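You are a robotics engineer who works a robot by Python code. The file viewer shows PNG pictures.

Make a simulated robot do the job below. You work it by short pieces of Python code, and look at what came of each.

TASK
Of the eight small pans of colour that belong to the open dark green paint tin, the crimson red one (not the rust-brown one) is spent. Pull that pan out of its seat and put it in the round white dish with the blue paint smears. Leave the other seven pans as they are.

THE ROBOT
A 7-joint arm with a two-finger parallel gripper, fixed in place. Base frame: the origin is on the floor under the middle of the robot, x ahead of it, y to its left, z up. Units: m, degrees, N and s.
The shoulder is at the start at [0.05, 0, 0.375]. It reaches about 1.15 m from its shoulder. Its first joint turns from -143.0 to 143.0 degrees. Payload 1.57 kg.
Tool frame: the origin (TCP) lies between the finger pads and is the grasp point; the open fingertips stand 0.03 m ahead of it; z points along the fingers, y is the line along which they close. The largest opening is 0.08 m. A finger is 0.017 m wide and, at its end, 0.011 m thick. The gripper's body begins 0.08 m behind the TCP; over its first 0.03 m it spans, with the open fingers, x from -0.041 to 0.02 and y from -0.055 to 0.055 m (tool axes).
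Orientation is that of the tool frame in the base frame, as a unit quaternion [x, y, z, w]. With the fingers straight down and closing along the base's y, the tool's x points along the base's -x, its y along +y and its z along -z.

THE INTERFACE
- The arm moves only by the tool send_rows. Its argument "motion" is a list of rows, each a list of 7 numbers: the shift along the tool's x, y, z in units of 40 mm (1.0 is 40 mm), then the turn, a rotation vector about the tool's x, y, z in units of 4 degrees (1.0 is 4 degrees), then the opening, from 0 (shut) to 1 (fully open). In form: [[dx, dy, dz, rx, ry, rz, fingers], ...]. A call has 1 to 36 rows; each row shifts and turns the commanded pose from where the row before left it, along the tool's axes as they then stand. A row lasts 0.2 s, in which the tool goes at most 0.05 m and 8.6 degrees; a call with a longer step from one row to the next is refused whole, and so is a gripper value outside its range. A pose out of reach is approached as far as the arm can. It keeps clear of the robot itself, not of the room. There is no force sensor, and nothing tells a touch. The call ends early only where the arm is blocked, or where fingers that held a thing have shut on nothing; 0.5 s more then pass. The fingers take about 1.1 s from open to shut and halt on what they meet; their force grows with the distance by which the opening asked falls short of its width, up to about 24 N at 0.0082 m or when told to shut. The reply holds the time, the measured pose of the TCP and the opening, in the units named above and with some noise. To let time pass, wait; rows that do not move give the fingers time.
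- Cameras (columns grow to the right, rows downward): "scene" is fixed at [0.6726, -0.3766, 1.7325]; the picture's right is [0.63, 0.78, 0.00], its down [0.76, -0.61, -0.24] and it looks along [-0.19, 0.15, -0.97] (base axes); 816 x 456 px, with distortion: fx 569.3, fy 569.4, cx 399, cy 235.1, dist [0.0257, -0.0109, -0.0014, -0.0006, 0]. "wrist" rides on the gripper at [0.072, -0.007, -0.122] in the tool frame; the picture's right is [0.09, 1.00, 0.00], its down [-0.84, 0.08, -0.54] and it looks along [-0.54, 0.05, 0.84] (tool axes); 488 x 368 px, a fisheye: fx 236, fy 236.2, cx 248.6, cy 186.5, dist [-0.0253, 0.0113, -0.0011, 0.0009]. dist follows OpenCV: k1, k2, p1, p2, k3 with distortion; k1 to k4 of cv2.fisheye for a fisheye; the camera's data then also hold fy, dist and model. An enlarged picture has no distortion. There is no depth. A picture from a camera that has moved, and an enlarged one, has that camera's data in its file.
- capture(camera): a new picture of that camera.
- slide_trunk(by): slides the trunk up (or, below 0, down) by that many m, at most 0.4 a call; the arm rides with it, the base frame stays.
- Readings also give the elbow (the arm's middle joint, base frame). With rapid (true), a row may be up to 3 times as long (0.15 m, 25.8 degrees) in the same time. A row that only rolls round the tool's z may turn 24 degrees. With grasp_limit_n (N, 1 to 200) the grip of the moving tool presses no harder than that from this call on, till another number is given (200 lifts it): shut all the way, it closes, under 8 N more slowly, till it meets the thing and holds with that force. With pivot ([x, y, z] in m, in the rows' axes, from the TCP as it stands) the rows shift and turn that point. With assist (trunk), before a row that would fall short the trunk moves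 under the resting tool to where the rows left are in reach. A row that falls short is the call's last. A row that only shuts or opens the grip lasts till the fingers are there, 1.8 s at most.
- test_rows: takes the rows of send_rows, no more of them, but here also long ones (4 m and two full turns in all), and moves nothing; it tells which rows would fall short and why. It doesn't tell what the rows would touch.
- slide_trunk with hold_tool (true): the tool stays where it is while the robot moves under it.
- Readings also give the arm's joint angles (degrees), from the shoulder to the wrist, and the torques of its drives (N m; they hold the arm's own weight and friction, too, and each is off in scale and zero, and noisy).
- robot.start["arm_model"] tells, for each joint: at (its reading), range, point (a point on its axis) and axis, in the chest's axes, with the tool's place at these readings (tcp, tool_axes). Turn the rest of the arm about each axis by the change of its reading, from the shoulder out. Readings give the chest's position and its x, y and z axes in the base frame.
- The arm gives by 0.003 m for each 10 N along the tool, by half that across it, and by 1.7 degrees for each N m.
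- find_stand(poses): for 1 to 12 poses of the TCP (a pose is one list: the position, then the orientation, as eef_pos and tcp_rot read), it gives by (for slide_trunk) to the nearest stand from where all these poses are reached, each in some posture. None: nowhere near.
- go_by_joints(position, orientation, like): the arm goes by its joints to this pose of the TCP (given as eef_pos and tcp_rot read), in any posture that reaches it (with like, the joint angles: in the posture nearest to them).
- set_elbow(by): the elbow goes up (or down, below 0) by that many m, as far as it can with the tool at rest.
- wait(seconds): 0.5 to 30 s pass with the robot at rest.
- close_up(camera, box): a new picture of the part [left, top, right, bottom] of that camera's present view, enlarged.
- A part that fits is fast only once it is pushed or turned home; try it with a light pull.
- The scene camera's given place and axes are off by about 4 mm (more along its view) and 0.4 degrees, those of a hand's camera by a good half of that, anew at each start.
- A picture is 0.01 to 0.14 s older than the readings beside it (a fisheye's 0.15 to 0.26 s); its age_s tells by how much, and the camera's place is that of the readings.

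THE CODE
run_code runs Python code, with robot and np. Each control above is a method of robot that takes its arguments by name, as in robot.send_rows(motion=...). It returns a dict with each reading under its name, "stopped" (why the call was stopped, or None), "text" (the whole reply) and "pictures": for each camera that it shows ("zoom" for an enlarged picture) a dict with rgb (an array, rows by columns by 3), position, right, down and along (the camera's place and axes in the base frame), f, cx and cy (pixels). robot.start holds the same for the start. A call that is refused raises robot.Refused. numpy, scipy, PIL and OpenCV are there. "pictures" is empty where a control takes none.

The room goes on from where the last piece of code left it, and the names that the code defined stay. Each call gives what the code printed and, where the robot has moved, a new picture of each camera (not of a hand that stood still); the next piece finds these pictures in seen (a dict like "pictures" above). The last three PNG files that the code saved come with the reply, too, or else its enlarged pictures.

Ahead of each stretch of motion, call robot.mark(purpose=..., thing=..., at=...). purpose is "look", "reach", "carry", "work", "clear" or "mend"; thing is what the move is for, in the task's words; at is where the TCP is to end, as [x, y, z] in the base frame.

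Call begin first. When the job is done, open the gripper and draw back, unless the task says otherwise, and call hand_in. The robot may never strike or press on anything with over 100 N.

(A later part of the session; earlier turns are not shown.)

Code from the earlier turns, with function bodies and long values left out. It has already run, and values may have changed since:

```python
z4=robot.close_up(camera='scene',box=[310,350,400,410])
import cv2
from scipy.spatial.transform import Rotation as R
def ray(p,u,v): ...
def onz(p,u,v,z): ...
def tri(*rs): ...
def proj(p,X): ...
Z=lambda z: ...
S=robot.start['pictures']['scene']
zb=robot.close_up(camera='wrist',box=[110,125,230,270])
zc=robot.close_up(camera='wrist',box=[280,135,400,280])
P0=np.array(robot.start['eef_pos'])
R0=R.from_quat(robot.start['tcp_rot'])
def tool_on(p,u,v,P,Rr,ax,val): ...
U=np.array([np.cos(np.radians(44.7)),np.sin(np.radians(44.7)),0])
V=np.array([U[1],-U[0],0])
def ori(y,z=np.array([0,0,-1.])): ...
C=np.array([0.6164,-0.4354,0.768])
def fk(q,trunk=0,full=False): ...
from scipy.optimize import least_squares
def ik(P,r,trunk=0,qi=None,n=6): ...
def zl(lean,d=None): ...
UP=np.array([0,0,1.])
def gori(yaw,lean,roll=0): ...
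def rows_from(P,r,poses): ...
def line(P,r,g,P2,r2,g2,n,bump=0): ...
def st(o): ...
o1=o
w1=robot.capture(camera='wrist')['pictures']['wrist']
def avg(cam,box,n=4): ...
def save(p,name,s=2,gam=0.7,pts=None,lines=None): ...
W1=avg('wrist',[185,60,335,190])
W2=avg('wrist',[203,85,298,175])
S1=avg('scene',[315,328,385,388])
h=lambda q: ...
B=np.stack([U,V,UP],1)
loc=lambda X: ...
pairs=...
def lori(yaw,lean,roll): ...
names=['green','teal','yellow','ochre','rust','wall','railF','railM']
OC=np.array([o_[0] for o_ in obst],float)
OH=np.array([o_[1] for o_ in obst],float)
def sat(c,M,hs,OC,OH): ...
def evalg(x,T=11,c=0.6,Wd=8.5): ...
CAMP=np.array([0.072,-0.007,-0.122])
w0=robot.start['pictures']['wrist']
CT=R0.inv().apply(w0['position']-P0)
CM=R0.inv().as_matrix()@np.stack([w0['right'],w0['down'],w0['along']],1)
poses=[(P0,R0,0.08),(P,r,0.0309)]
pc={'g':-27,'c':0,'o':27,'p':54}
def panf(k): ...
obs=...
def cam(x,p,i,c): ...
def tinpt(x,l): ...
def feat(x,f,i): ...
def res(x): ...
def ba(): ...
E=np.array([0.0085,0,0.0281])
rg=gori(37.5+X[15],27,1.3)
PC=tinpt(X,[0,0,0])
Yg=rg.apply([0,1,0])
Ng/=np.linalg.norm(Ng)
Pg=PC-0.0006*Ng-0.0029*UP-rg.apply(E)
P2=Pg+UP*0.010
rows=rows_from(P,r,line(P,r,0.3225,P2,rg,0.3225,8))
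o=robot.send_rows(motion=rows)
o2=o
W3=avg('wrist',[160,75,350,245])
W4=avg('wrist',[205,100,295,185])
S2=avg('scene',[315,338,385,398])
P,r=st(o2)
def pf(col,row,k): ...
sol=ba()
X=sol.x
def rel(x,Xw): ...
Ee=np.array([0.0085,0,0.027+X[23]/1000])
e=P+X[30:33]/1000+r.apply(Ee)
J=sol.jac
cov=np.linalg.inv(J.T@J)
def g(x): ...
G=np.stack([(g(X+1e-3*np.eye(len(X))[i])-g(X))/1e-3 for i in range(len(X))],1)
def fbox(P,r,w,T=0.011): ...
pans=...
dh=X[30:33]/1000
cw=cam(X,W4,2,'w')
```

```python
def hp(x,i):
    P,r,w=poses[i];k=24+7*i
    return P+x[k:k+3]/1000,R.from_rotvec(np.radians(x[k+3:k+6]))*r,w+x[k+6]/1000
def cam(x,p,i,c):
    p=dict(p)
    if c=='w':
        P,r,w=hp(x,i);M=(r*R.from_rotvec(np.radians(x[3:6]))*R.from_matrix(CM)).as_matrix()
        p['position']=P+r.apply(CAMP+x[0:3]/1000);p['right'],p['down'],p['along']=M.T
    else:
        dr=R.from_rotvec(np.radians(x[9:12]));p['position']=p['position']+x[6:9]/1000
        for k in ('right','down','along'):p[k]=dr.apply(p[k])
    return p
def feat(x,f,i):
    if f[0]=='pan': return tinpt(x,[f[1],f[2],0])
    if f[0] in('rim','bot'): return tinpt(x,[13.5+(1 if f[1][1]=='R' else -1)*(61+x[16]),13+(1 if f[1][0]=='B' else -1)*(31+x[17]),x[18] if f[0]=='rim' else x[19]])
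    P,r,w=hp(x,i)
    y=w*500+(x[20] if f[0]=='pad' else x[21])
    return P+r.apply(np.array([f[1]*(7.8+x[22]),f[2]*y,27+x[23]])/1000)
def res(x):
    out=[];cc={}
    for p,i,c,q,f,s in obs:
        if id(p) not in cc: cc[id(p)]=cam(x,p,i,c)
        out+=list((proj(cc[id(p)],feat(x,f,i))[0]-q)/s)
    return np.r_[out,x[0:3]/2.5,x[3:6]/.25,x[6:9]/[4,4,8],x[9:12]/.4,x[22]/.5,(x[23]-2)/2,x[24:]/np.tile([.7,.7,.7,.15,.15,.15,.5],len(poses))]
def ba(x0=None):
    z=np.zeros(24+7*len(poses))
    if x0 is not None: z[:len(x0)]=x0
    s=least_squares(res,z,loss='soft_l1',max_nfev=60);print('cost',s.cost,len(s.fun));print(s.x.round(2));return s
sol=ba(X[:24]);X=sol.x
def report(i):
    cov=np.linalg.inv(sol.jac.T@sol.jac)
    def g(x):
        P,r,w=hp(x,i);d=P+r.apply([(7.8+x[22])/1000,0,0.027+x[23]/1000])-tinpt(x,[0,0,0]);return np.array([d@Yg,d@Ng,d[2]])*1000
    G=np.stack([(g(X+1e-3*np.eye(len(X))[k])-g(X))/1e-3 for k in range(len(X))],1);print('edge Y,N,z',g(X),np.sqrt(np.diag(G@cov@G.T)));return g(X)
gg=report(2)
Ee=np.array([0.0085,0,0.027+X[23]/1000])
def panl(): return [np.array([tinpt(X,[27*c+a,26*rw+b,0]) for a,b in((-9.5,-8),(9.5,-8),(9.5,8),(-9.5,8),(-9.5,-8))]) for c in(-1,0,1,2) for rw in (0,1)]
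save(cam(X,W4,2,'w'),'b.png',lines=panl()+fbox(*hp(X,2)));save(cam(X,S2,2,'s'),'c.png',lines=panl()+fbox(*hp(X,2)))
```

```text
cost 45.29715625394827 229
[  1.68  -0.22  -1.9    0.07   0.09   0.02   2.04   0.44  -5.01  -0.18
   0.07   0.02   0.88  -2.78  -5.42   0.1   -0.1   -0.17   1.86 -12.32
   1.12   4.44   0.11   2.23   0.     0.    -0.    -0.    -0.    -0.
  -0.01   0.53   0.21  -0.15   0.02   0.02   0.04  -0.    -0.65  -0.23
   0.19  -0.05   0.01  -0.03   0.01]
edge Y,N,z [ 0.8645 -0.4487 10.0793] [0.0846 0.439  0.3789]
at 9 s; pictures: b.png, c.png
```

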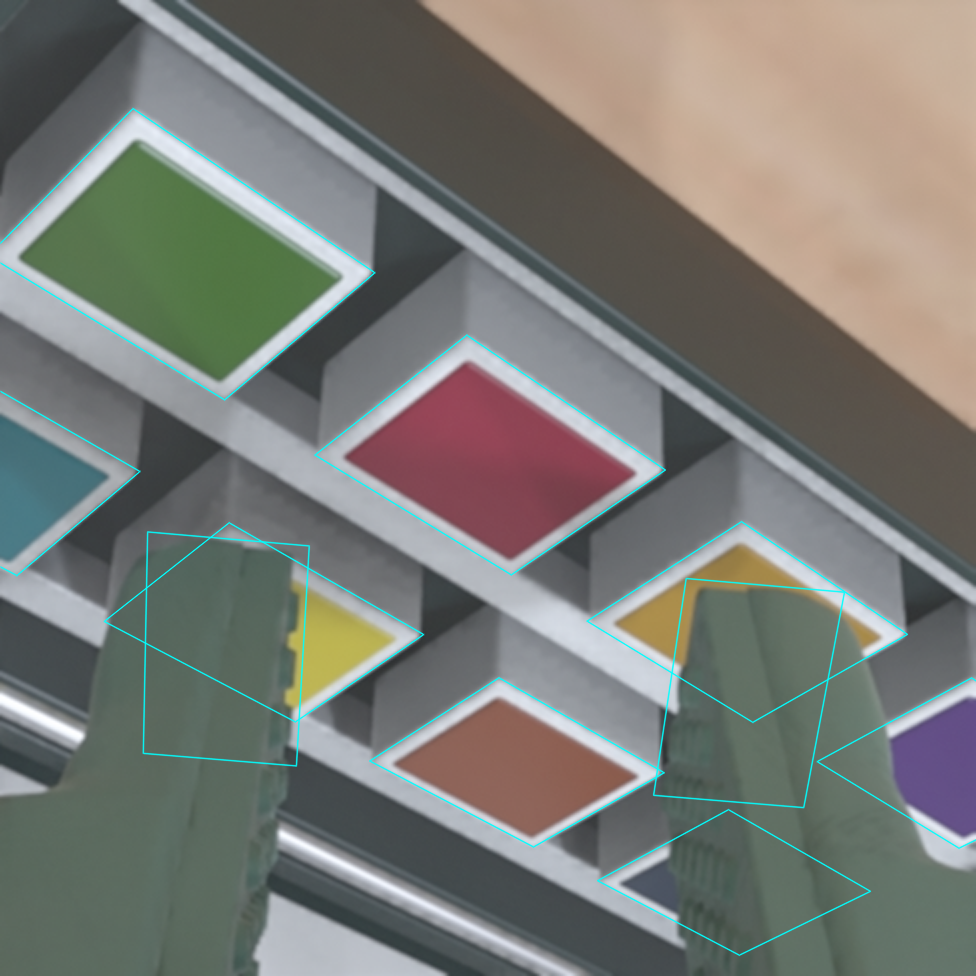

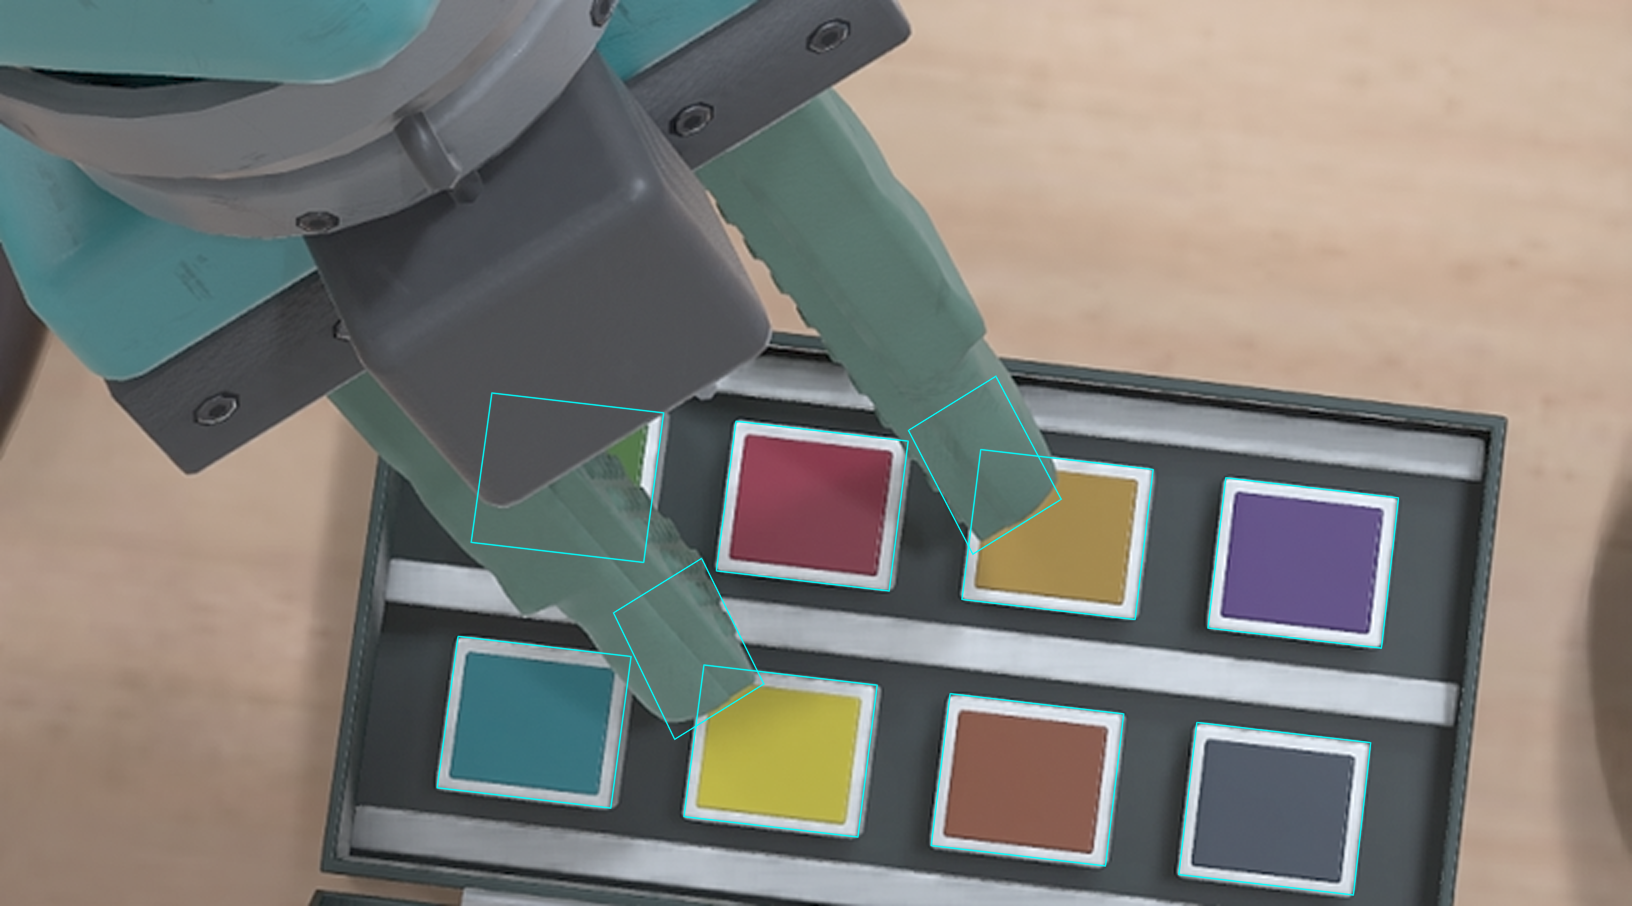

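```python
def shift(d,n,g,**kw):
    global o
    r=st(o)[1]
    rows=rows_from(np.zeros(3),r,line(np.zeros(3),r,g,np.array(d),r,g,n))
    o=robot.send_rows(motion=rows,**kw);print(o['text']);return o
def track(p0,p1,q,rad,mask=None,search=60):
    a=np.float32(p0['rgb']);b=np.float32(p1['rgb']);u,v=int(round(q[0])),int(round(q[1]))
    t=a[v-rad:v+rad+1,u-rad:u+rad+1]
    x0,y0=max(0,u-rad-search),max(0,v-rad-search)
    s=b[y0:v+rad+search+1,x0:u+rad+search+1]
    m=cv2.matchTemplate(s,t,cv2.TM_CCOEFF_NORMED);j,i=np.unravel_index(m.argmax(),m.shape)
    sub=lambda l,c,r_:0.5*(l-r_)/(l-2*c+r_)
    return np.array(q)+[x0+i+rad-u+sub(*m[j,i-1:i+2]),y0+j+rad-v+sub(*m[j-1:j+2,i])],m.max()
d=((-0.1-gg[0])*Yg+(-0.3-gg[1])*Ng+(1.3-gg[2])*UP)/1000
o3=shift(d,4,0.3225)
W5=avg('wrist',[160,75,350,245]);W6=avg('wrist',[205,100,295,185]);S3=avg('scene',[315,338,385,398])
save(W5,'a.png');save(W6,'b.png');save(S3,'c.png')
```

```text
clock: 10.3
eef_pos: [0.6118, -0.4382, 0.7953]
tcp_rot: [0.066, 0.97, -0.003, 0.236]
width: 0.0259
joint angles: [18.1, 15.5, 14.6, 1.8, -3.0, 33.5, -37.2]
joint torques: [-0.92, -15.83, -7.07, -6.7, 0.8, -0.01, -0.01]
elbow: [0.3317, -0.2601, 0.9629]
joints allow a turn about the tool's z of: [210.0, -130.0]
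trunk travel left (down, up): [-0.205, 0.005]
chest position: [0.0015, -0.0001, 0.5697]
chest axes: [[1.0, 0.0001, -0.0018], [-0.0001, 1.0, 0.0011], [0.0018, -0.0011, 1.0]]
at 10 s; pictures: scene, wrist, a.png, b.png, c.png
```

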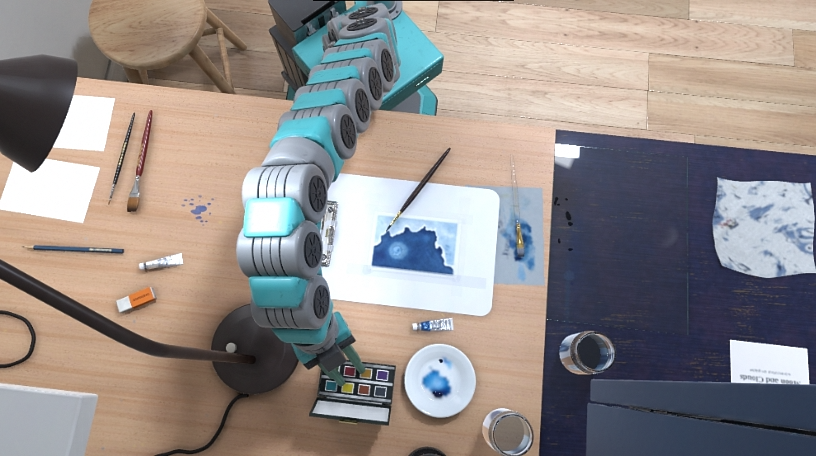

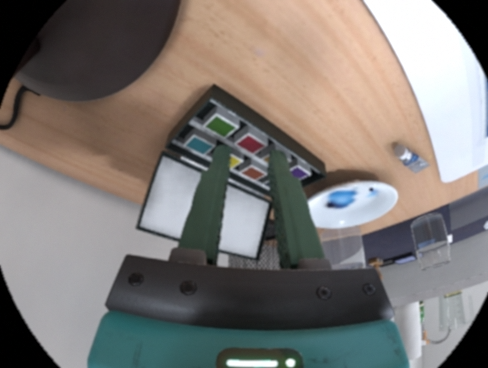

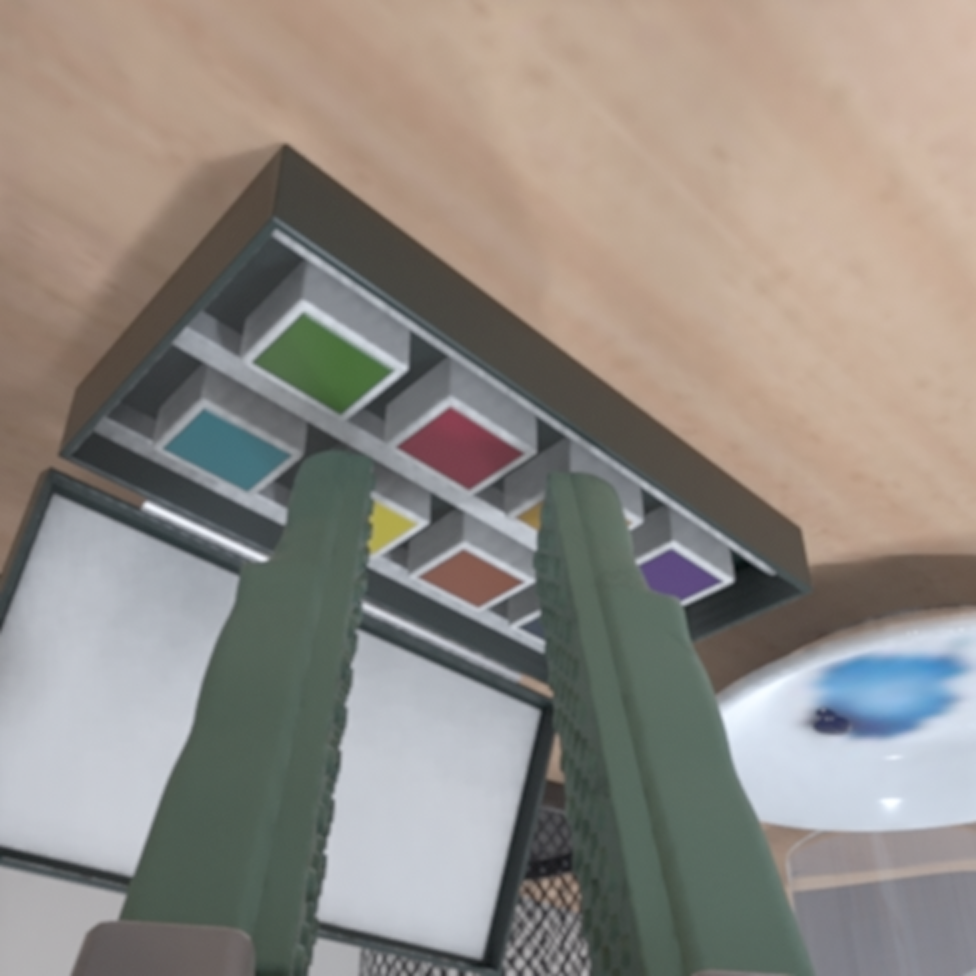

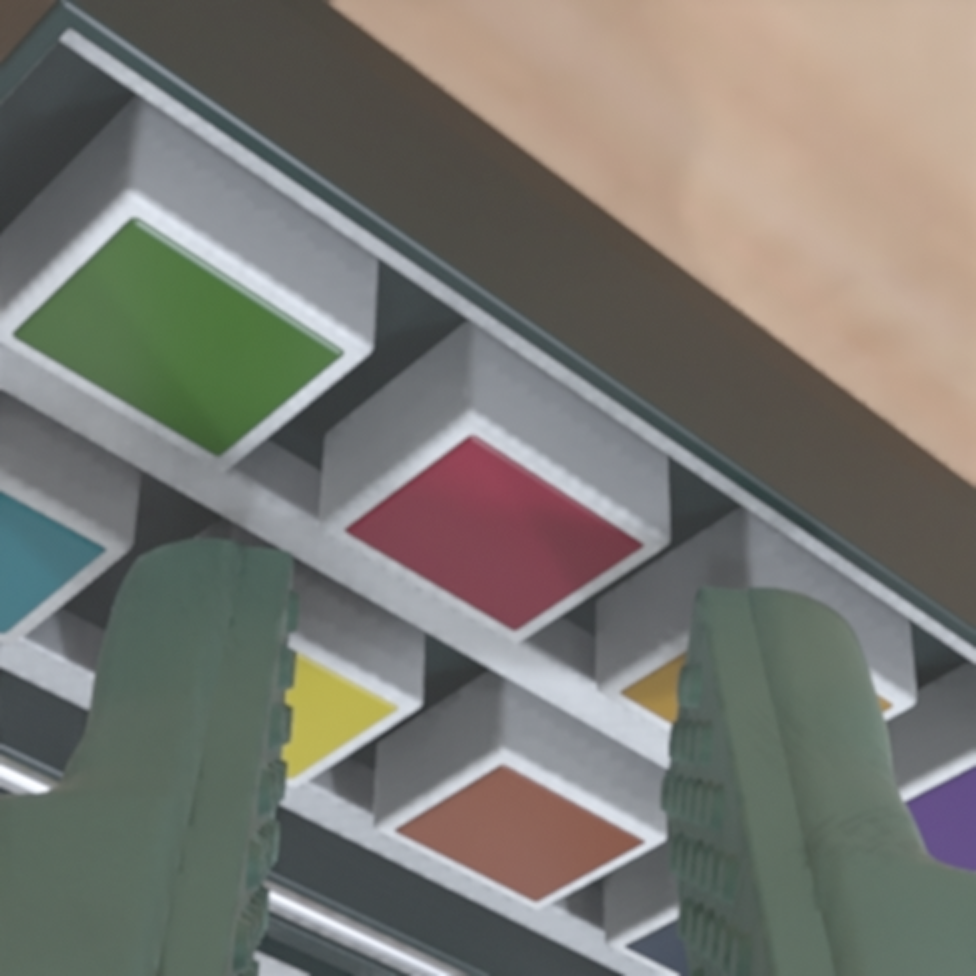

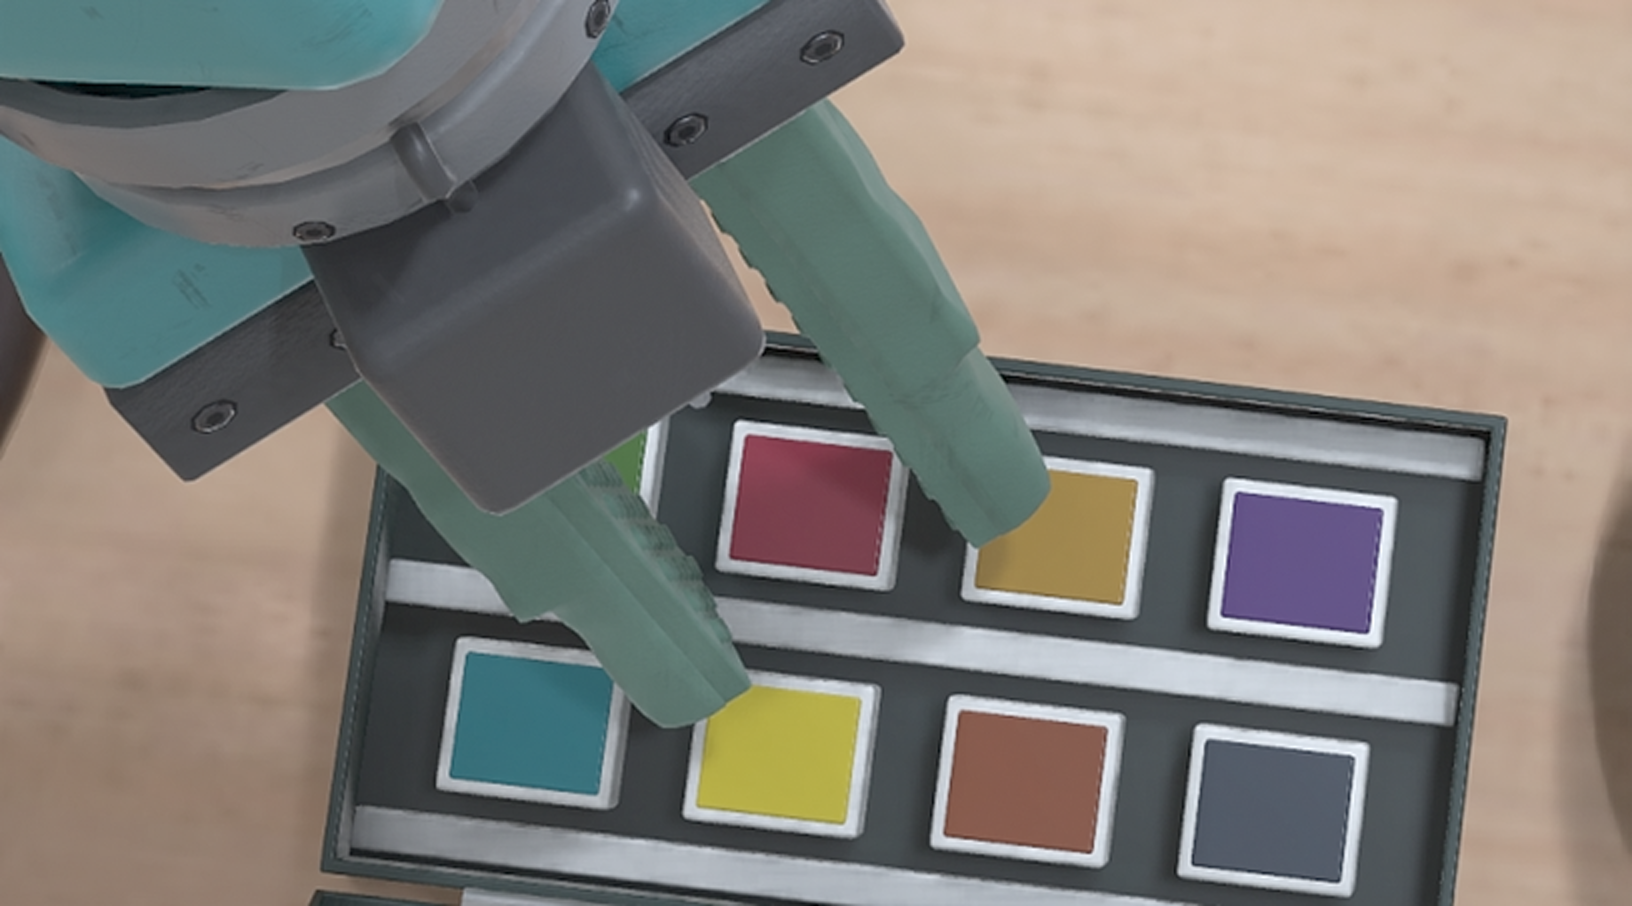

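```python
base=[ob for ob in obs if ob[1]==2]
def add(o,Wa,Wb,Sx,w=None,skip=()):
    global sol,X
    P,r=st(o);poses.append((P,r,o['width'] if w is None else w));i=len(poses)-1
    x=np.r_[X,np.zeros(7)];n=0
    for p,_,c,q,f,s in base:
        new=Wa if p is W3 else Wb if p is W4 else Sx
        if f in skip: continue
        try: q2,m=track(p,new,q,10,search=90)
        except Exception as ex: q2,m=None,0
        pred=proj(cam(x,new,i,c),feat(x,f,i))[0]
        try:
            a=np.float32(p['rgb']);b=np.float32(new['rgb']);u,v=np.round(q).astype(int);uu,vv=np.round(pred).astype(int)
            mm=cv2.matchTemplate(b[vv-26:vv+27,uu-26:uu+27],a[v-12:v+13,u-12:u+13],cv2.TM_CCOEFF_NORMED);j,k=np.unravel_index(mm.argmax(),mm.shape)
            sub=lambda l,c_,r_:0.5*(l-r_)/(l-2*c_+r_)
            q2=np.array(q)+[uu-14+k-u+sub(*mm[j,k-1:k+2]),vv-14+j-v+sub(*mm[j-1:j+2,k])];m=mm.max()
        except Exception as ex: continue
        if m>0.85: obs.append((new,i,c,q2,f,s));n+=1
    print(n,'of',len(base))
    sol=ba(X);X=sol.x;return report(i)
gg=add(o3,W5,W6,S3)
```

```text
37 of 43
cost 68.45248666082755 310
[  1.48  -0.4   -1.9    0.02   0.19  -0.03   2.74   0.06  -5.75  -0.16
   0.09   0.15   1.45  -2.89  -5.74   0.23  -0.1   -0.17   1.78 -12.33
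   1.16   4.51   0.17   2.34  -0.     0.    -0.    -0.    -0.     0.
  -0.05   1.02   0.13  -0.25  -0.02   0.01   0.05  -0.11  -0.17  -0.32
   0.08  -0.09  -0.02   0.01  -0.09  -0.65   0.17   0.2    0.07   0.09
  -0.07   0.28]
edge Y,N,z [ 0.2354 -0.3837  3.5023] [0.0803 0.3871 0.3309]
at 10 s; pictures: none, as the robot has not moved
```

```python
d=((-0.05-gg[0])*Yg+(-0.3-gg[1])*Ng+(-3.0-gg[2])*UP)/1000
o4=shift(d,4,0.3225)
W7=avg('wrist',[160,75,350,245]);W8=avg('wrist',[205,100,295,185]);S4=avg('scene',[315,338,385,398])
gg=add(o4,W7,W8,S4)
save(W8,'b.png');save(S4,'c.png')
```

```text
clock: 11.1
eef_pos: [0.6102, -0.4395, 0.7907]
tcp_rot: [0.067, 0.969, -0.004, 0.236]
width: 0.0261
joint angles: [18.1, 15.1, 14.8, 2.6, -3.5, 32.7, -37.3]
joint torques: [-0.92, -1.74, -4.19, 4.29, -0.28, 5.25, -0.02]
elbow: [0.3333, -0.2593, 0.9621]
joints allow a turn about the tool's z of: [210.0, -130.0]
trunk travel left (down, up): [-0.205, 0.005]
chest position: [0.0012, -0.0, 0.5699]
chest axes: [[1.0, 0.0, -0.0014], [0.0, 1.0, 0.0008], [0.0014, -0.0008, 1.0]]
35 of 43
cost 92.69759947005464 387
[  1.48  -0.56  -1.6   -0.02   0.2   -0.07   3.22  -0.44  -5.92  -0.14
   0.12   0.19   1.43  -3.15  -5.78   0.27  -0.09  -0.15   1.7  -12.33
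   1.18   4.56   0.17   2.72  -0.    -0.     0.    -0.    -0.     0.
  -0.05   0.83  -0.04  -0.05  -0.04  -0.     0.04  -0.16  -0.33  -0.55
   0.33  -0.1   -0.03  -0.01  -0.14  -0.83  -0.07   0.46   0.05   0.08
  -0.09   0.21   0.24   0.88  -1.2    0.03   0.03   0.03   0.15]
edge Y,N,z [-0.3714 -0.7963 -2.7821] [0.0782 0.3709 0.3118]
at 11 s; pictures: scene, wrist, b.png, c.png
```

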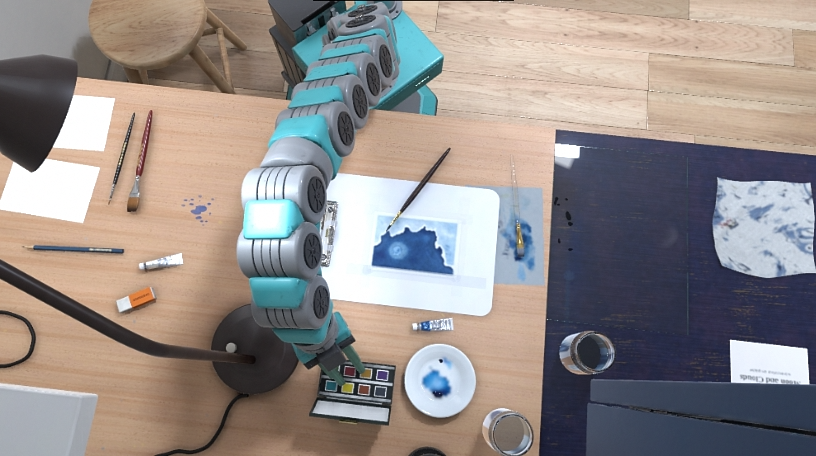

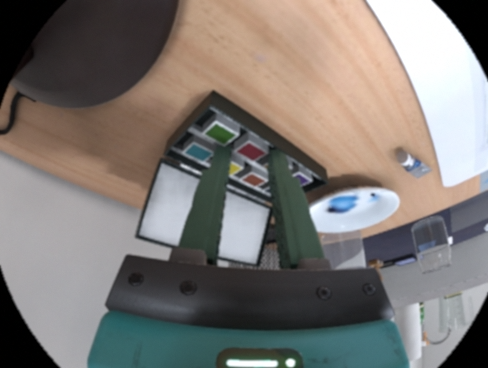

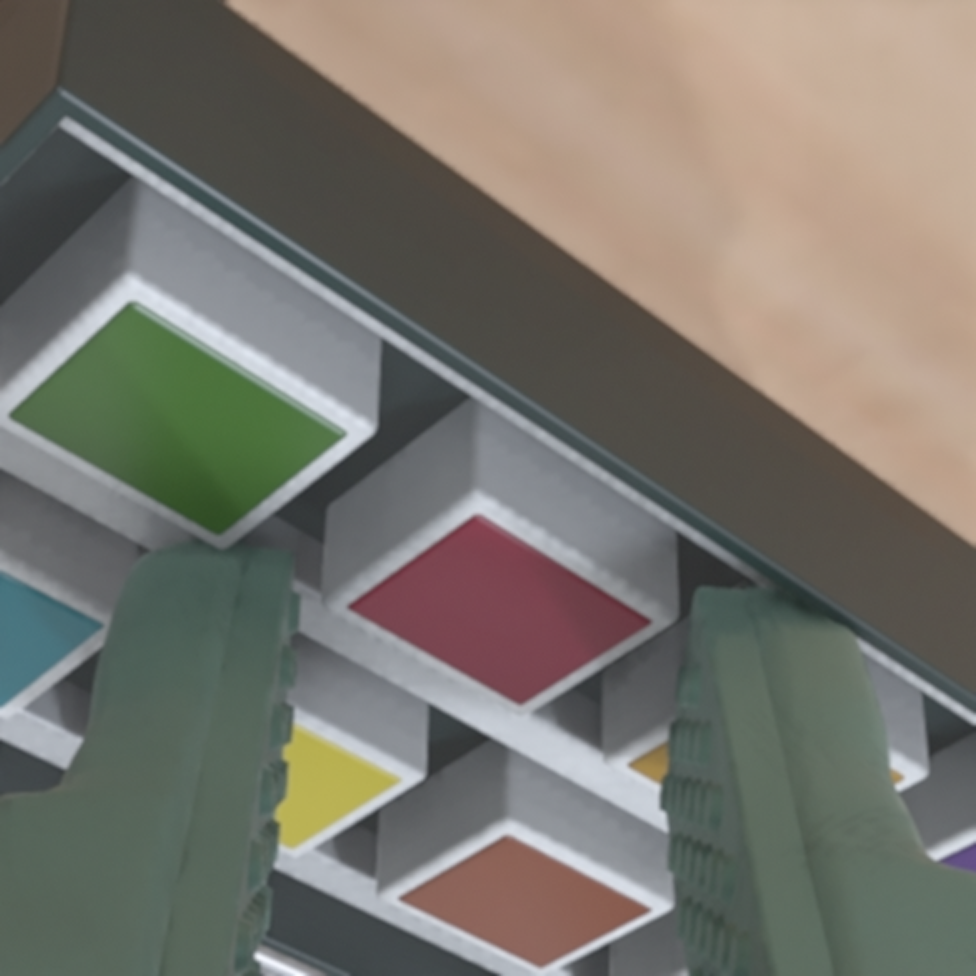

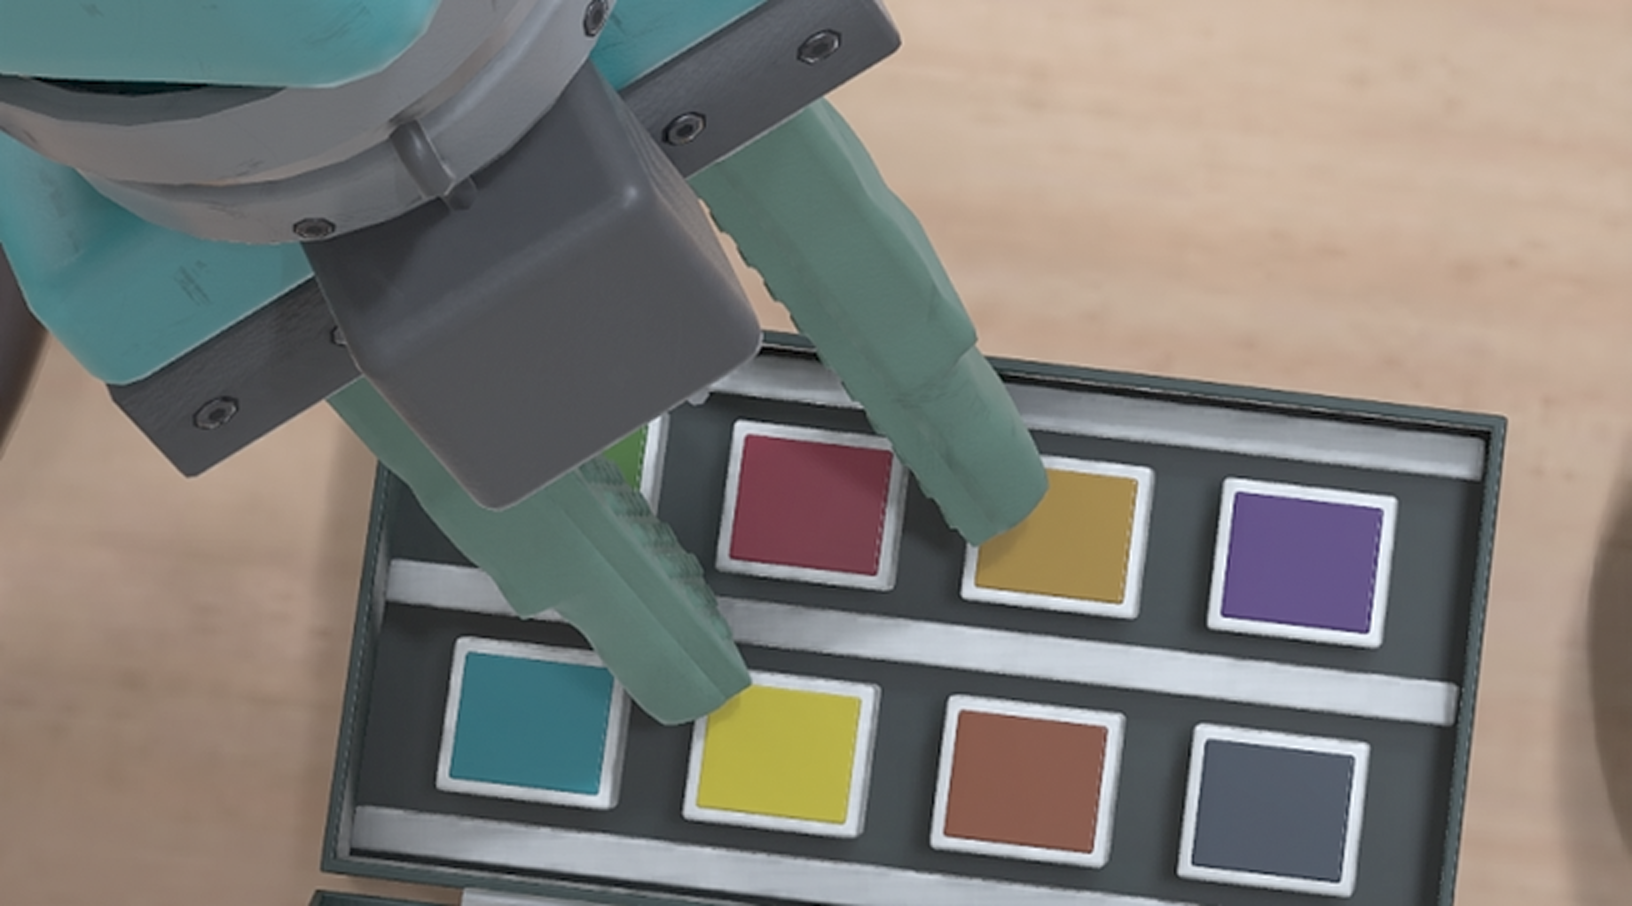

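```python
def jac(o):
    q=np.array(o['joint angles']);p,M=fk(q,0.11);e=p+M@Ee;J=[]
    for i in range(7):
        p2,M2=fk(q+0.01*np.eye(7)[i],0.11);J.append(np.r_[p2+M2@Ee-e,R.from_matrix(M2@M.T).as_rotvec()]/np.radians(0.01))
    return np.array(J)
def force(o,ref):
    dt=np.array(o['joint torques'])-np.mean([r_['joint torques'] for r_ in ref],0);J=jac(o);w=1/np.array([.5,1,.8,1,.2,.3,.05])
    F=np.linalg.lstsq(J[:,:3]*w[:,None],-dt*w,rcond=None)[0]
    print('F on hand Y,N,z',np.array([F@Yg,F@Ng,F[2]]).round(1),'res',(J[:,:3]@F+dt).round(2));return F
force(o4,[o2,o3]);force(o4,[o3]);force(o3,[o2])
P,r,w=hp(X,4)
Bl=R.from_euler('z',X[15],degrees=True).as_matrix()@np.stack([U,-V,UP],1)
M=Bl.T@r.as_matrix();e=Bl.T@(P+r.apply(Ee*[1,1,0]+[0,0,.027+X[23]/1000])-tinpt(X,[0,0,0]))*1000
for sg in(1,-1):
    cen=e+M[:,1]*sg*(w*500+5.5)-M[:,0]*8.5-M[:,2]*17
    print(sg,dict(zip(names,sat(cen,M,np.array([8.5,5.5,17]),OC,OH).round(1).tolist())),sat(cen,M,np.array([8.5,5.5,17]),np.array([[0,0,-5.]]),np.array([[9.5,8,5]])))
```

```text
F on hand Y,N,z [-2.   5.3  6.3] res [-0.58  0.99  0.18 -2.26 -0.06  0.22 -0.03]
F on hand Y,N,z [-1.9  5.1  6.4] res [-0.33  0.46  0.25 -1.11 -0.02  0.11 -0.03]
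F on hand Y,N,z [-0.2  0.3 -0.3] res [-0.51  1.07 -0.13 -2.29 -0.08  0.21 -0.  ]
1 {'green': 24.7, 'teal': 37.6, 'yellow': 16.3, 'ochre': 0.3, 'rust': 14.7, 'wall': -0.6, 'railF': 0.9, 'railM': 11.2} [0.3465]
-1 {'green': 1.1, 'teal': 0.3, 'yellow': 1.4, 'ochre': 22.7, 'rust': 19.9, 'wall': 20.1, 'railF': 16.7, 'railM': -0.1} [1.0383]
at 11 s; pictures: none, as the robot has not moved
```

```python
o=robot.send_rows(motion=[[0,0,0,0,0,0,0]],grasp_limit_n=13);o5=o;print(o['text'])
force(o5,[o2,o3])
W9=avg('wrist',[160,75,350,245]);W10=avg('wrist',[205,100,295,185]);S5=avg('scene',[315,338,385,398])
gg=add(o5,W9,W10,S5)
save(W10,'b.png');save(S5,'c.png')
```

```text
clock: 12.2
eef_pos: [0.6101, -0.4393, 0.7905]
tcp_rot: [0.067, 0.969, -0.003, 0.238]
width: 0.0237
joint angles: [18.0, 15.0, 14.9, 2.7, -3.5, 32.6, -37.3]
joint torques: [-1.35, -2.22, -5.96, 5.16, -0.02, 3.54, -0.04]
elbow: [0.328, -0.2624, 0.9611]
joints allow a turn about the tool's z of: [210.0, -130.0]
trunk travel left (down, up): [-0.205, 0.005]
chest position: [0.0005, 0.0004, 0.5701]
chest axes: [[1.0, 0.0, -0.0011], [0.0, 1.0, 0.0006], [0.0011, -0.0006, 1.0]]
F on hand Y,N,z [-1.6  2.4  6.7] res [-0.36  0.09 -0.84 -0.3  -0.19  0.03 -0.04]
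32 of 43
cost 125.45930846746217 458
[  1.4   -0.65  -1.32  -0.04   0.24  -0.09   4.16  -1.2   -6.39  -0.1
   0.18   0.24   1.44  -3.37  -5.79   0.32  -0.11  -0.14   1.66 -12.3
   1.22   4.64   0.19   3.08   0.     0.    -0.     0.     0.     0.
  -0.08   0.7   -0.16   0.21  -0.06  -0.02   0.04  -0.27  -0.46  -0.74
   0.64  -0.12  -0.05  -0.01  -0.23  -0.97  -0.26   0.78   0.04   0.06
  -0.08   0.1    0.09   0.69  -0.88   0.03   0.02   0.04   0.04   0.3
   0.59  -1.2    0.04   0.08  -0.01   0.62]
edge Y,N,z [-0.1856 -0.6189 -3.2808] [0.0857 0.3865 0.3235]
at 12 s; pictures: scene, wrist, b.png, c.png
```

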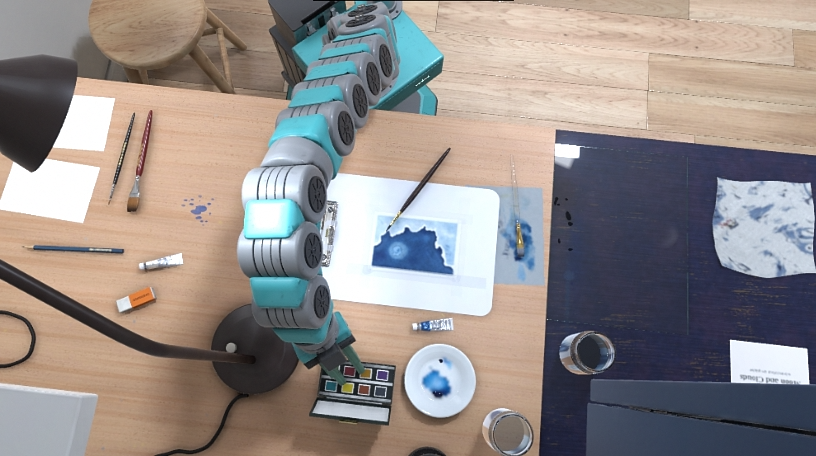

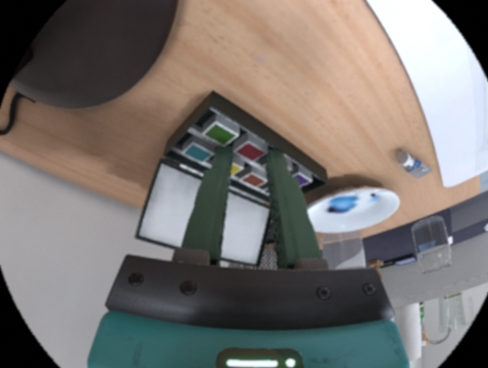

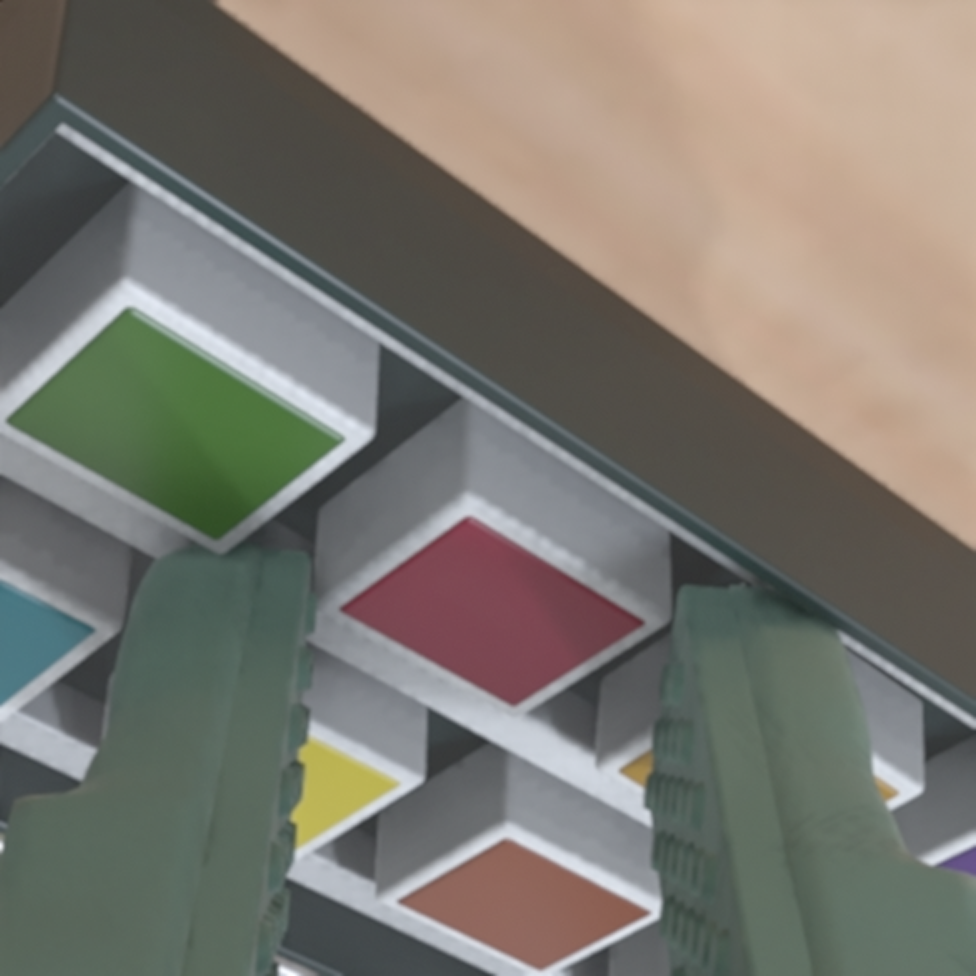

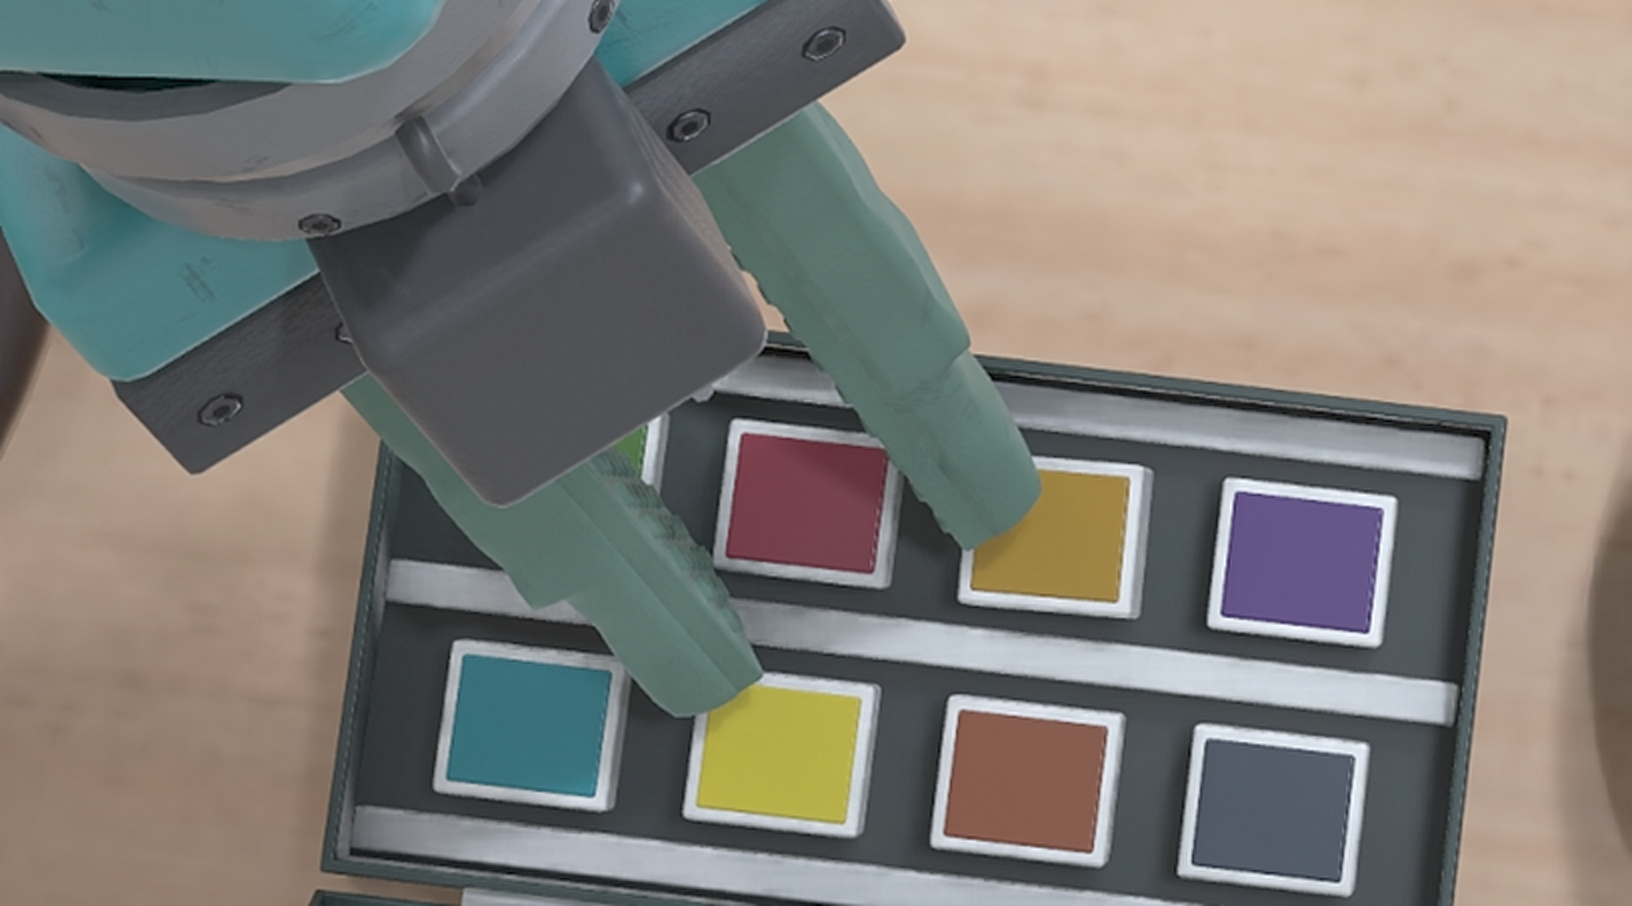

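```python
P,r=st(o)
robot.mark(purpose='work',thing='crimson red pan',at=[float(x) for x in P+UP*0.02])
o6=shift(UP*0.021,8,0)
force(o6,[o2,o3])
W11=avg('wrist',[160,65,350,235]);W12=avg('wrist',[205,100,295,185]);S6=avg('scene',[315,338,385,398])
save(W11,'a.png');save(W12,'b.png');save(S6,'c.png')
```

```text
clock: 14.1
eef_pos: [0.6115, -0.4397, 0.8078]
tcp_rot: [0.068, 0.97, -0.003, 0.233]
width: 0.0237
joint angles: [22.3, 16.0, 12.4, 1.1, 0.7, 34.5, -36.1]
joint torques: [-0.07, -17.77, -5.67, -5.03, 0.92, -0.36, 0.01]
elbow: [0.3371, -0.2641, 0.9646]
joints allow a turn about the tool's z of: [210.0, -140.0]
trunk travel left (down, up): [-0.205, 0.005]
chest position: [0.0018, -0.0012, 0.5695]
chest axes: [[1.0, 0.0, -0.0019], [0.0, 1.0, 0.0012], [0.0019, -0.0012, 1.0]]
F on hand Y,N,z [ 0.3  0.4 -0.6] res [ 0.29 -0.55  1.11  1.22  0.19 -0.11  0.02]
at 14 s; pictures: scene, wrist, a.png, b.png, c.png
```

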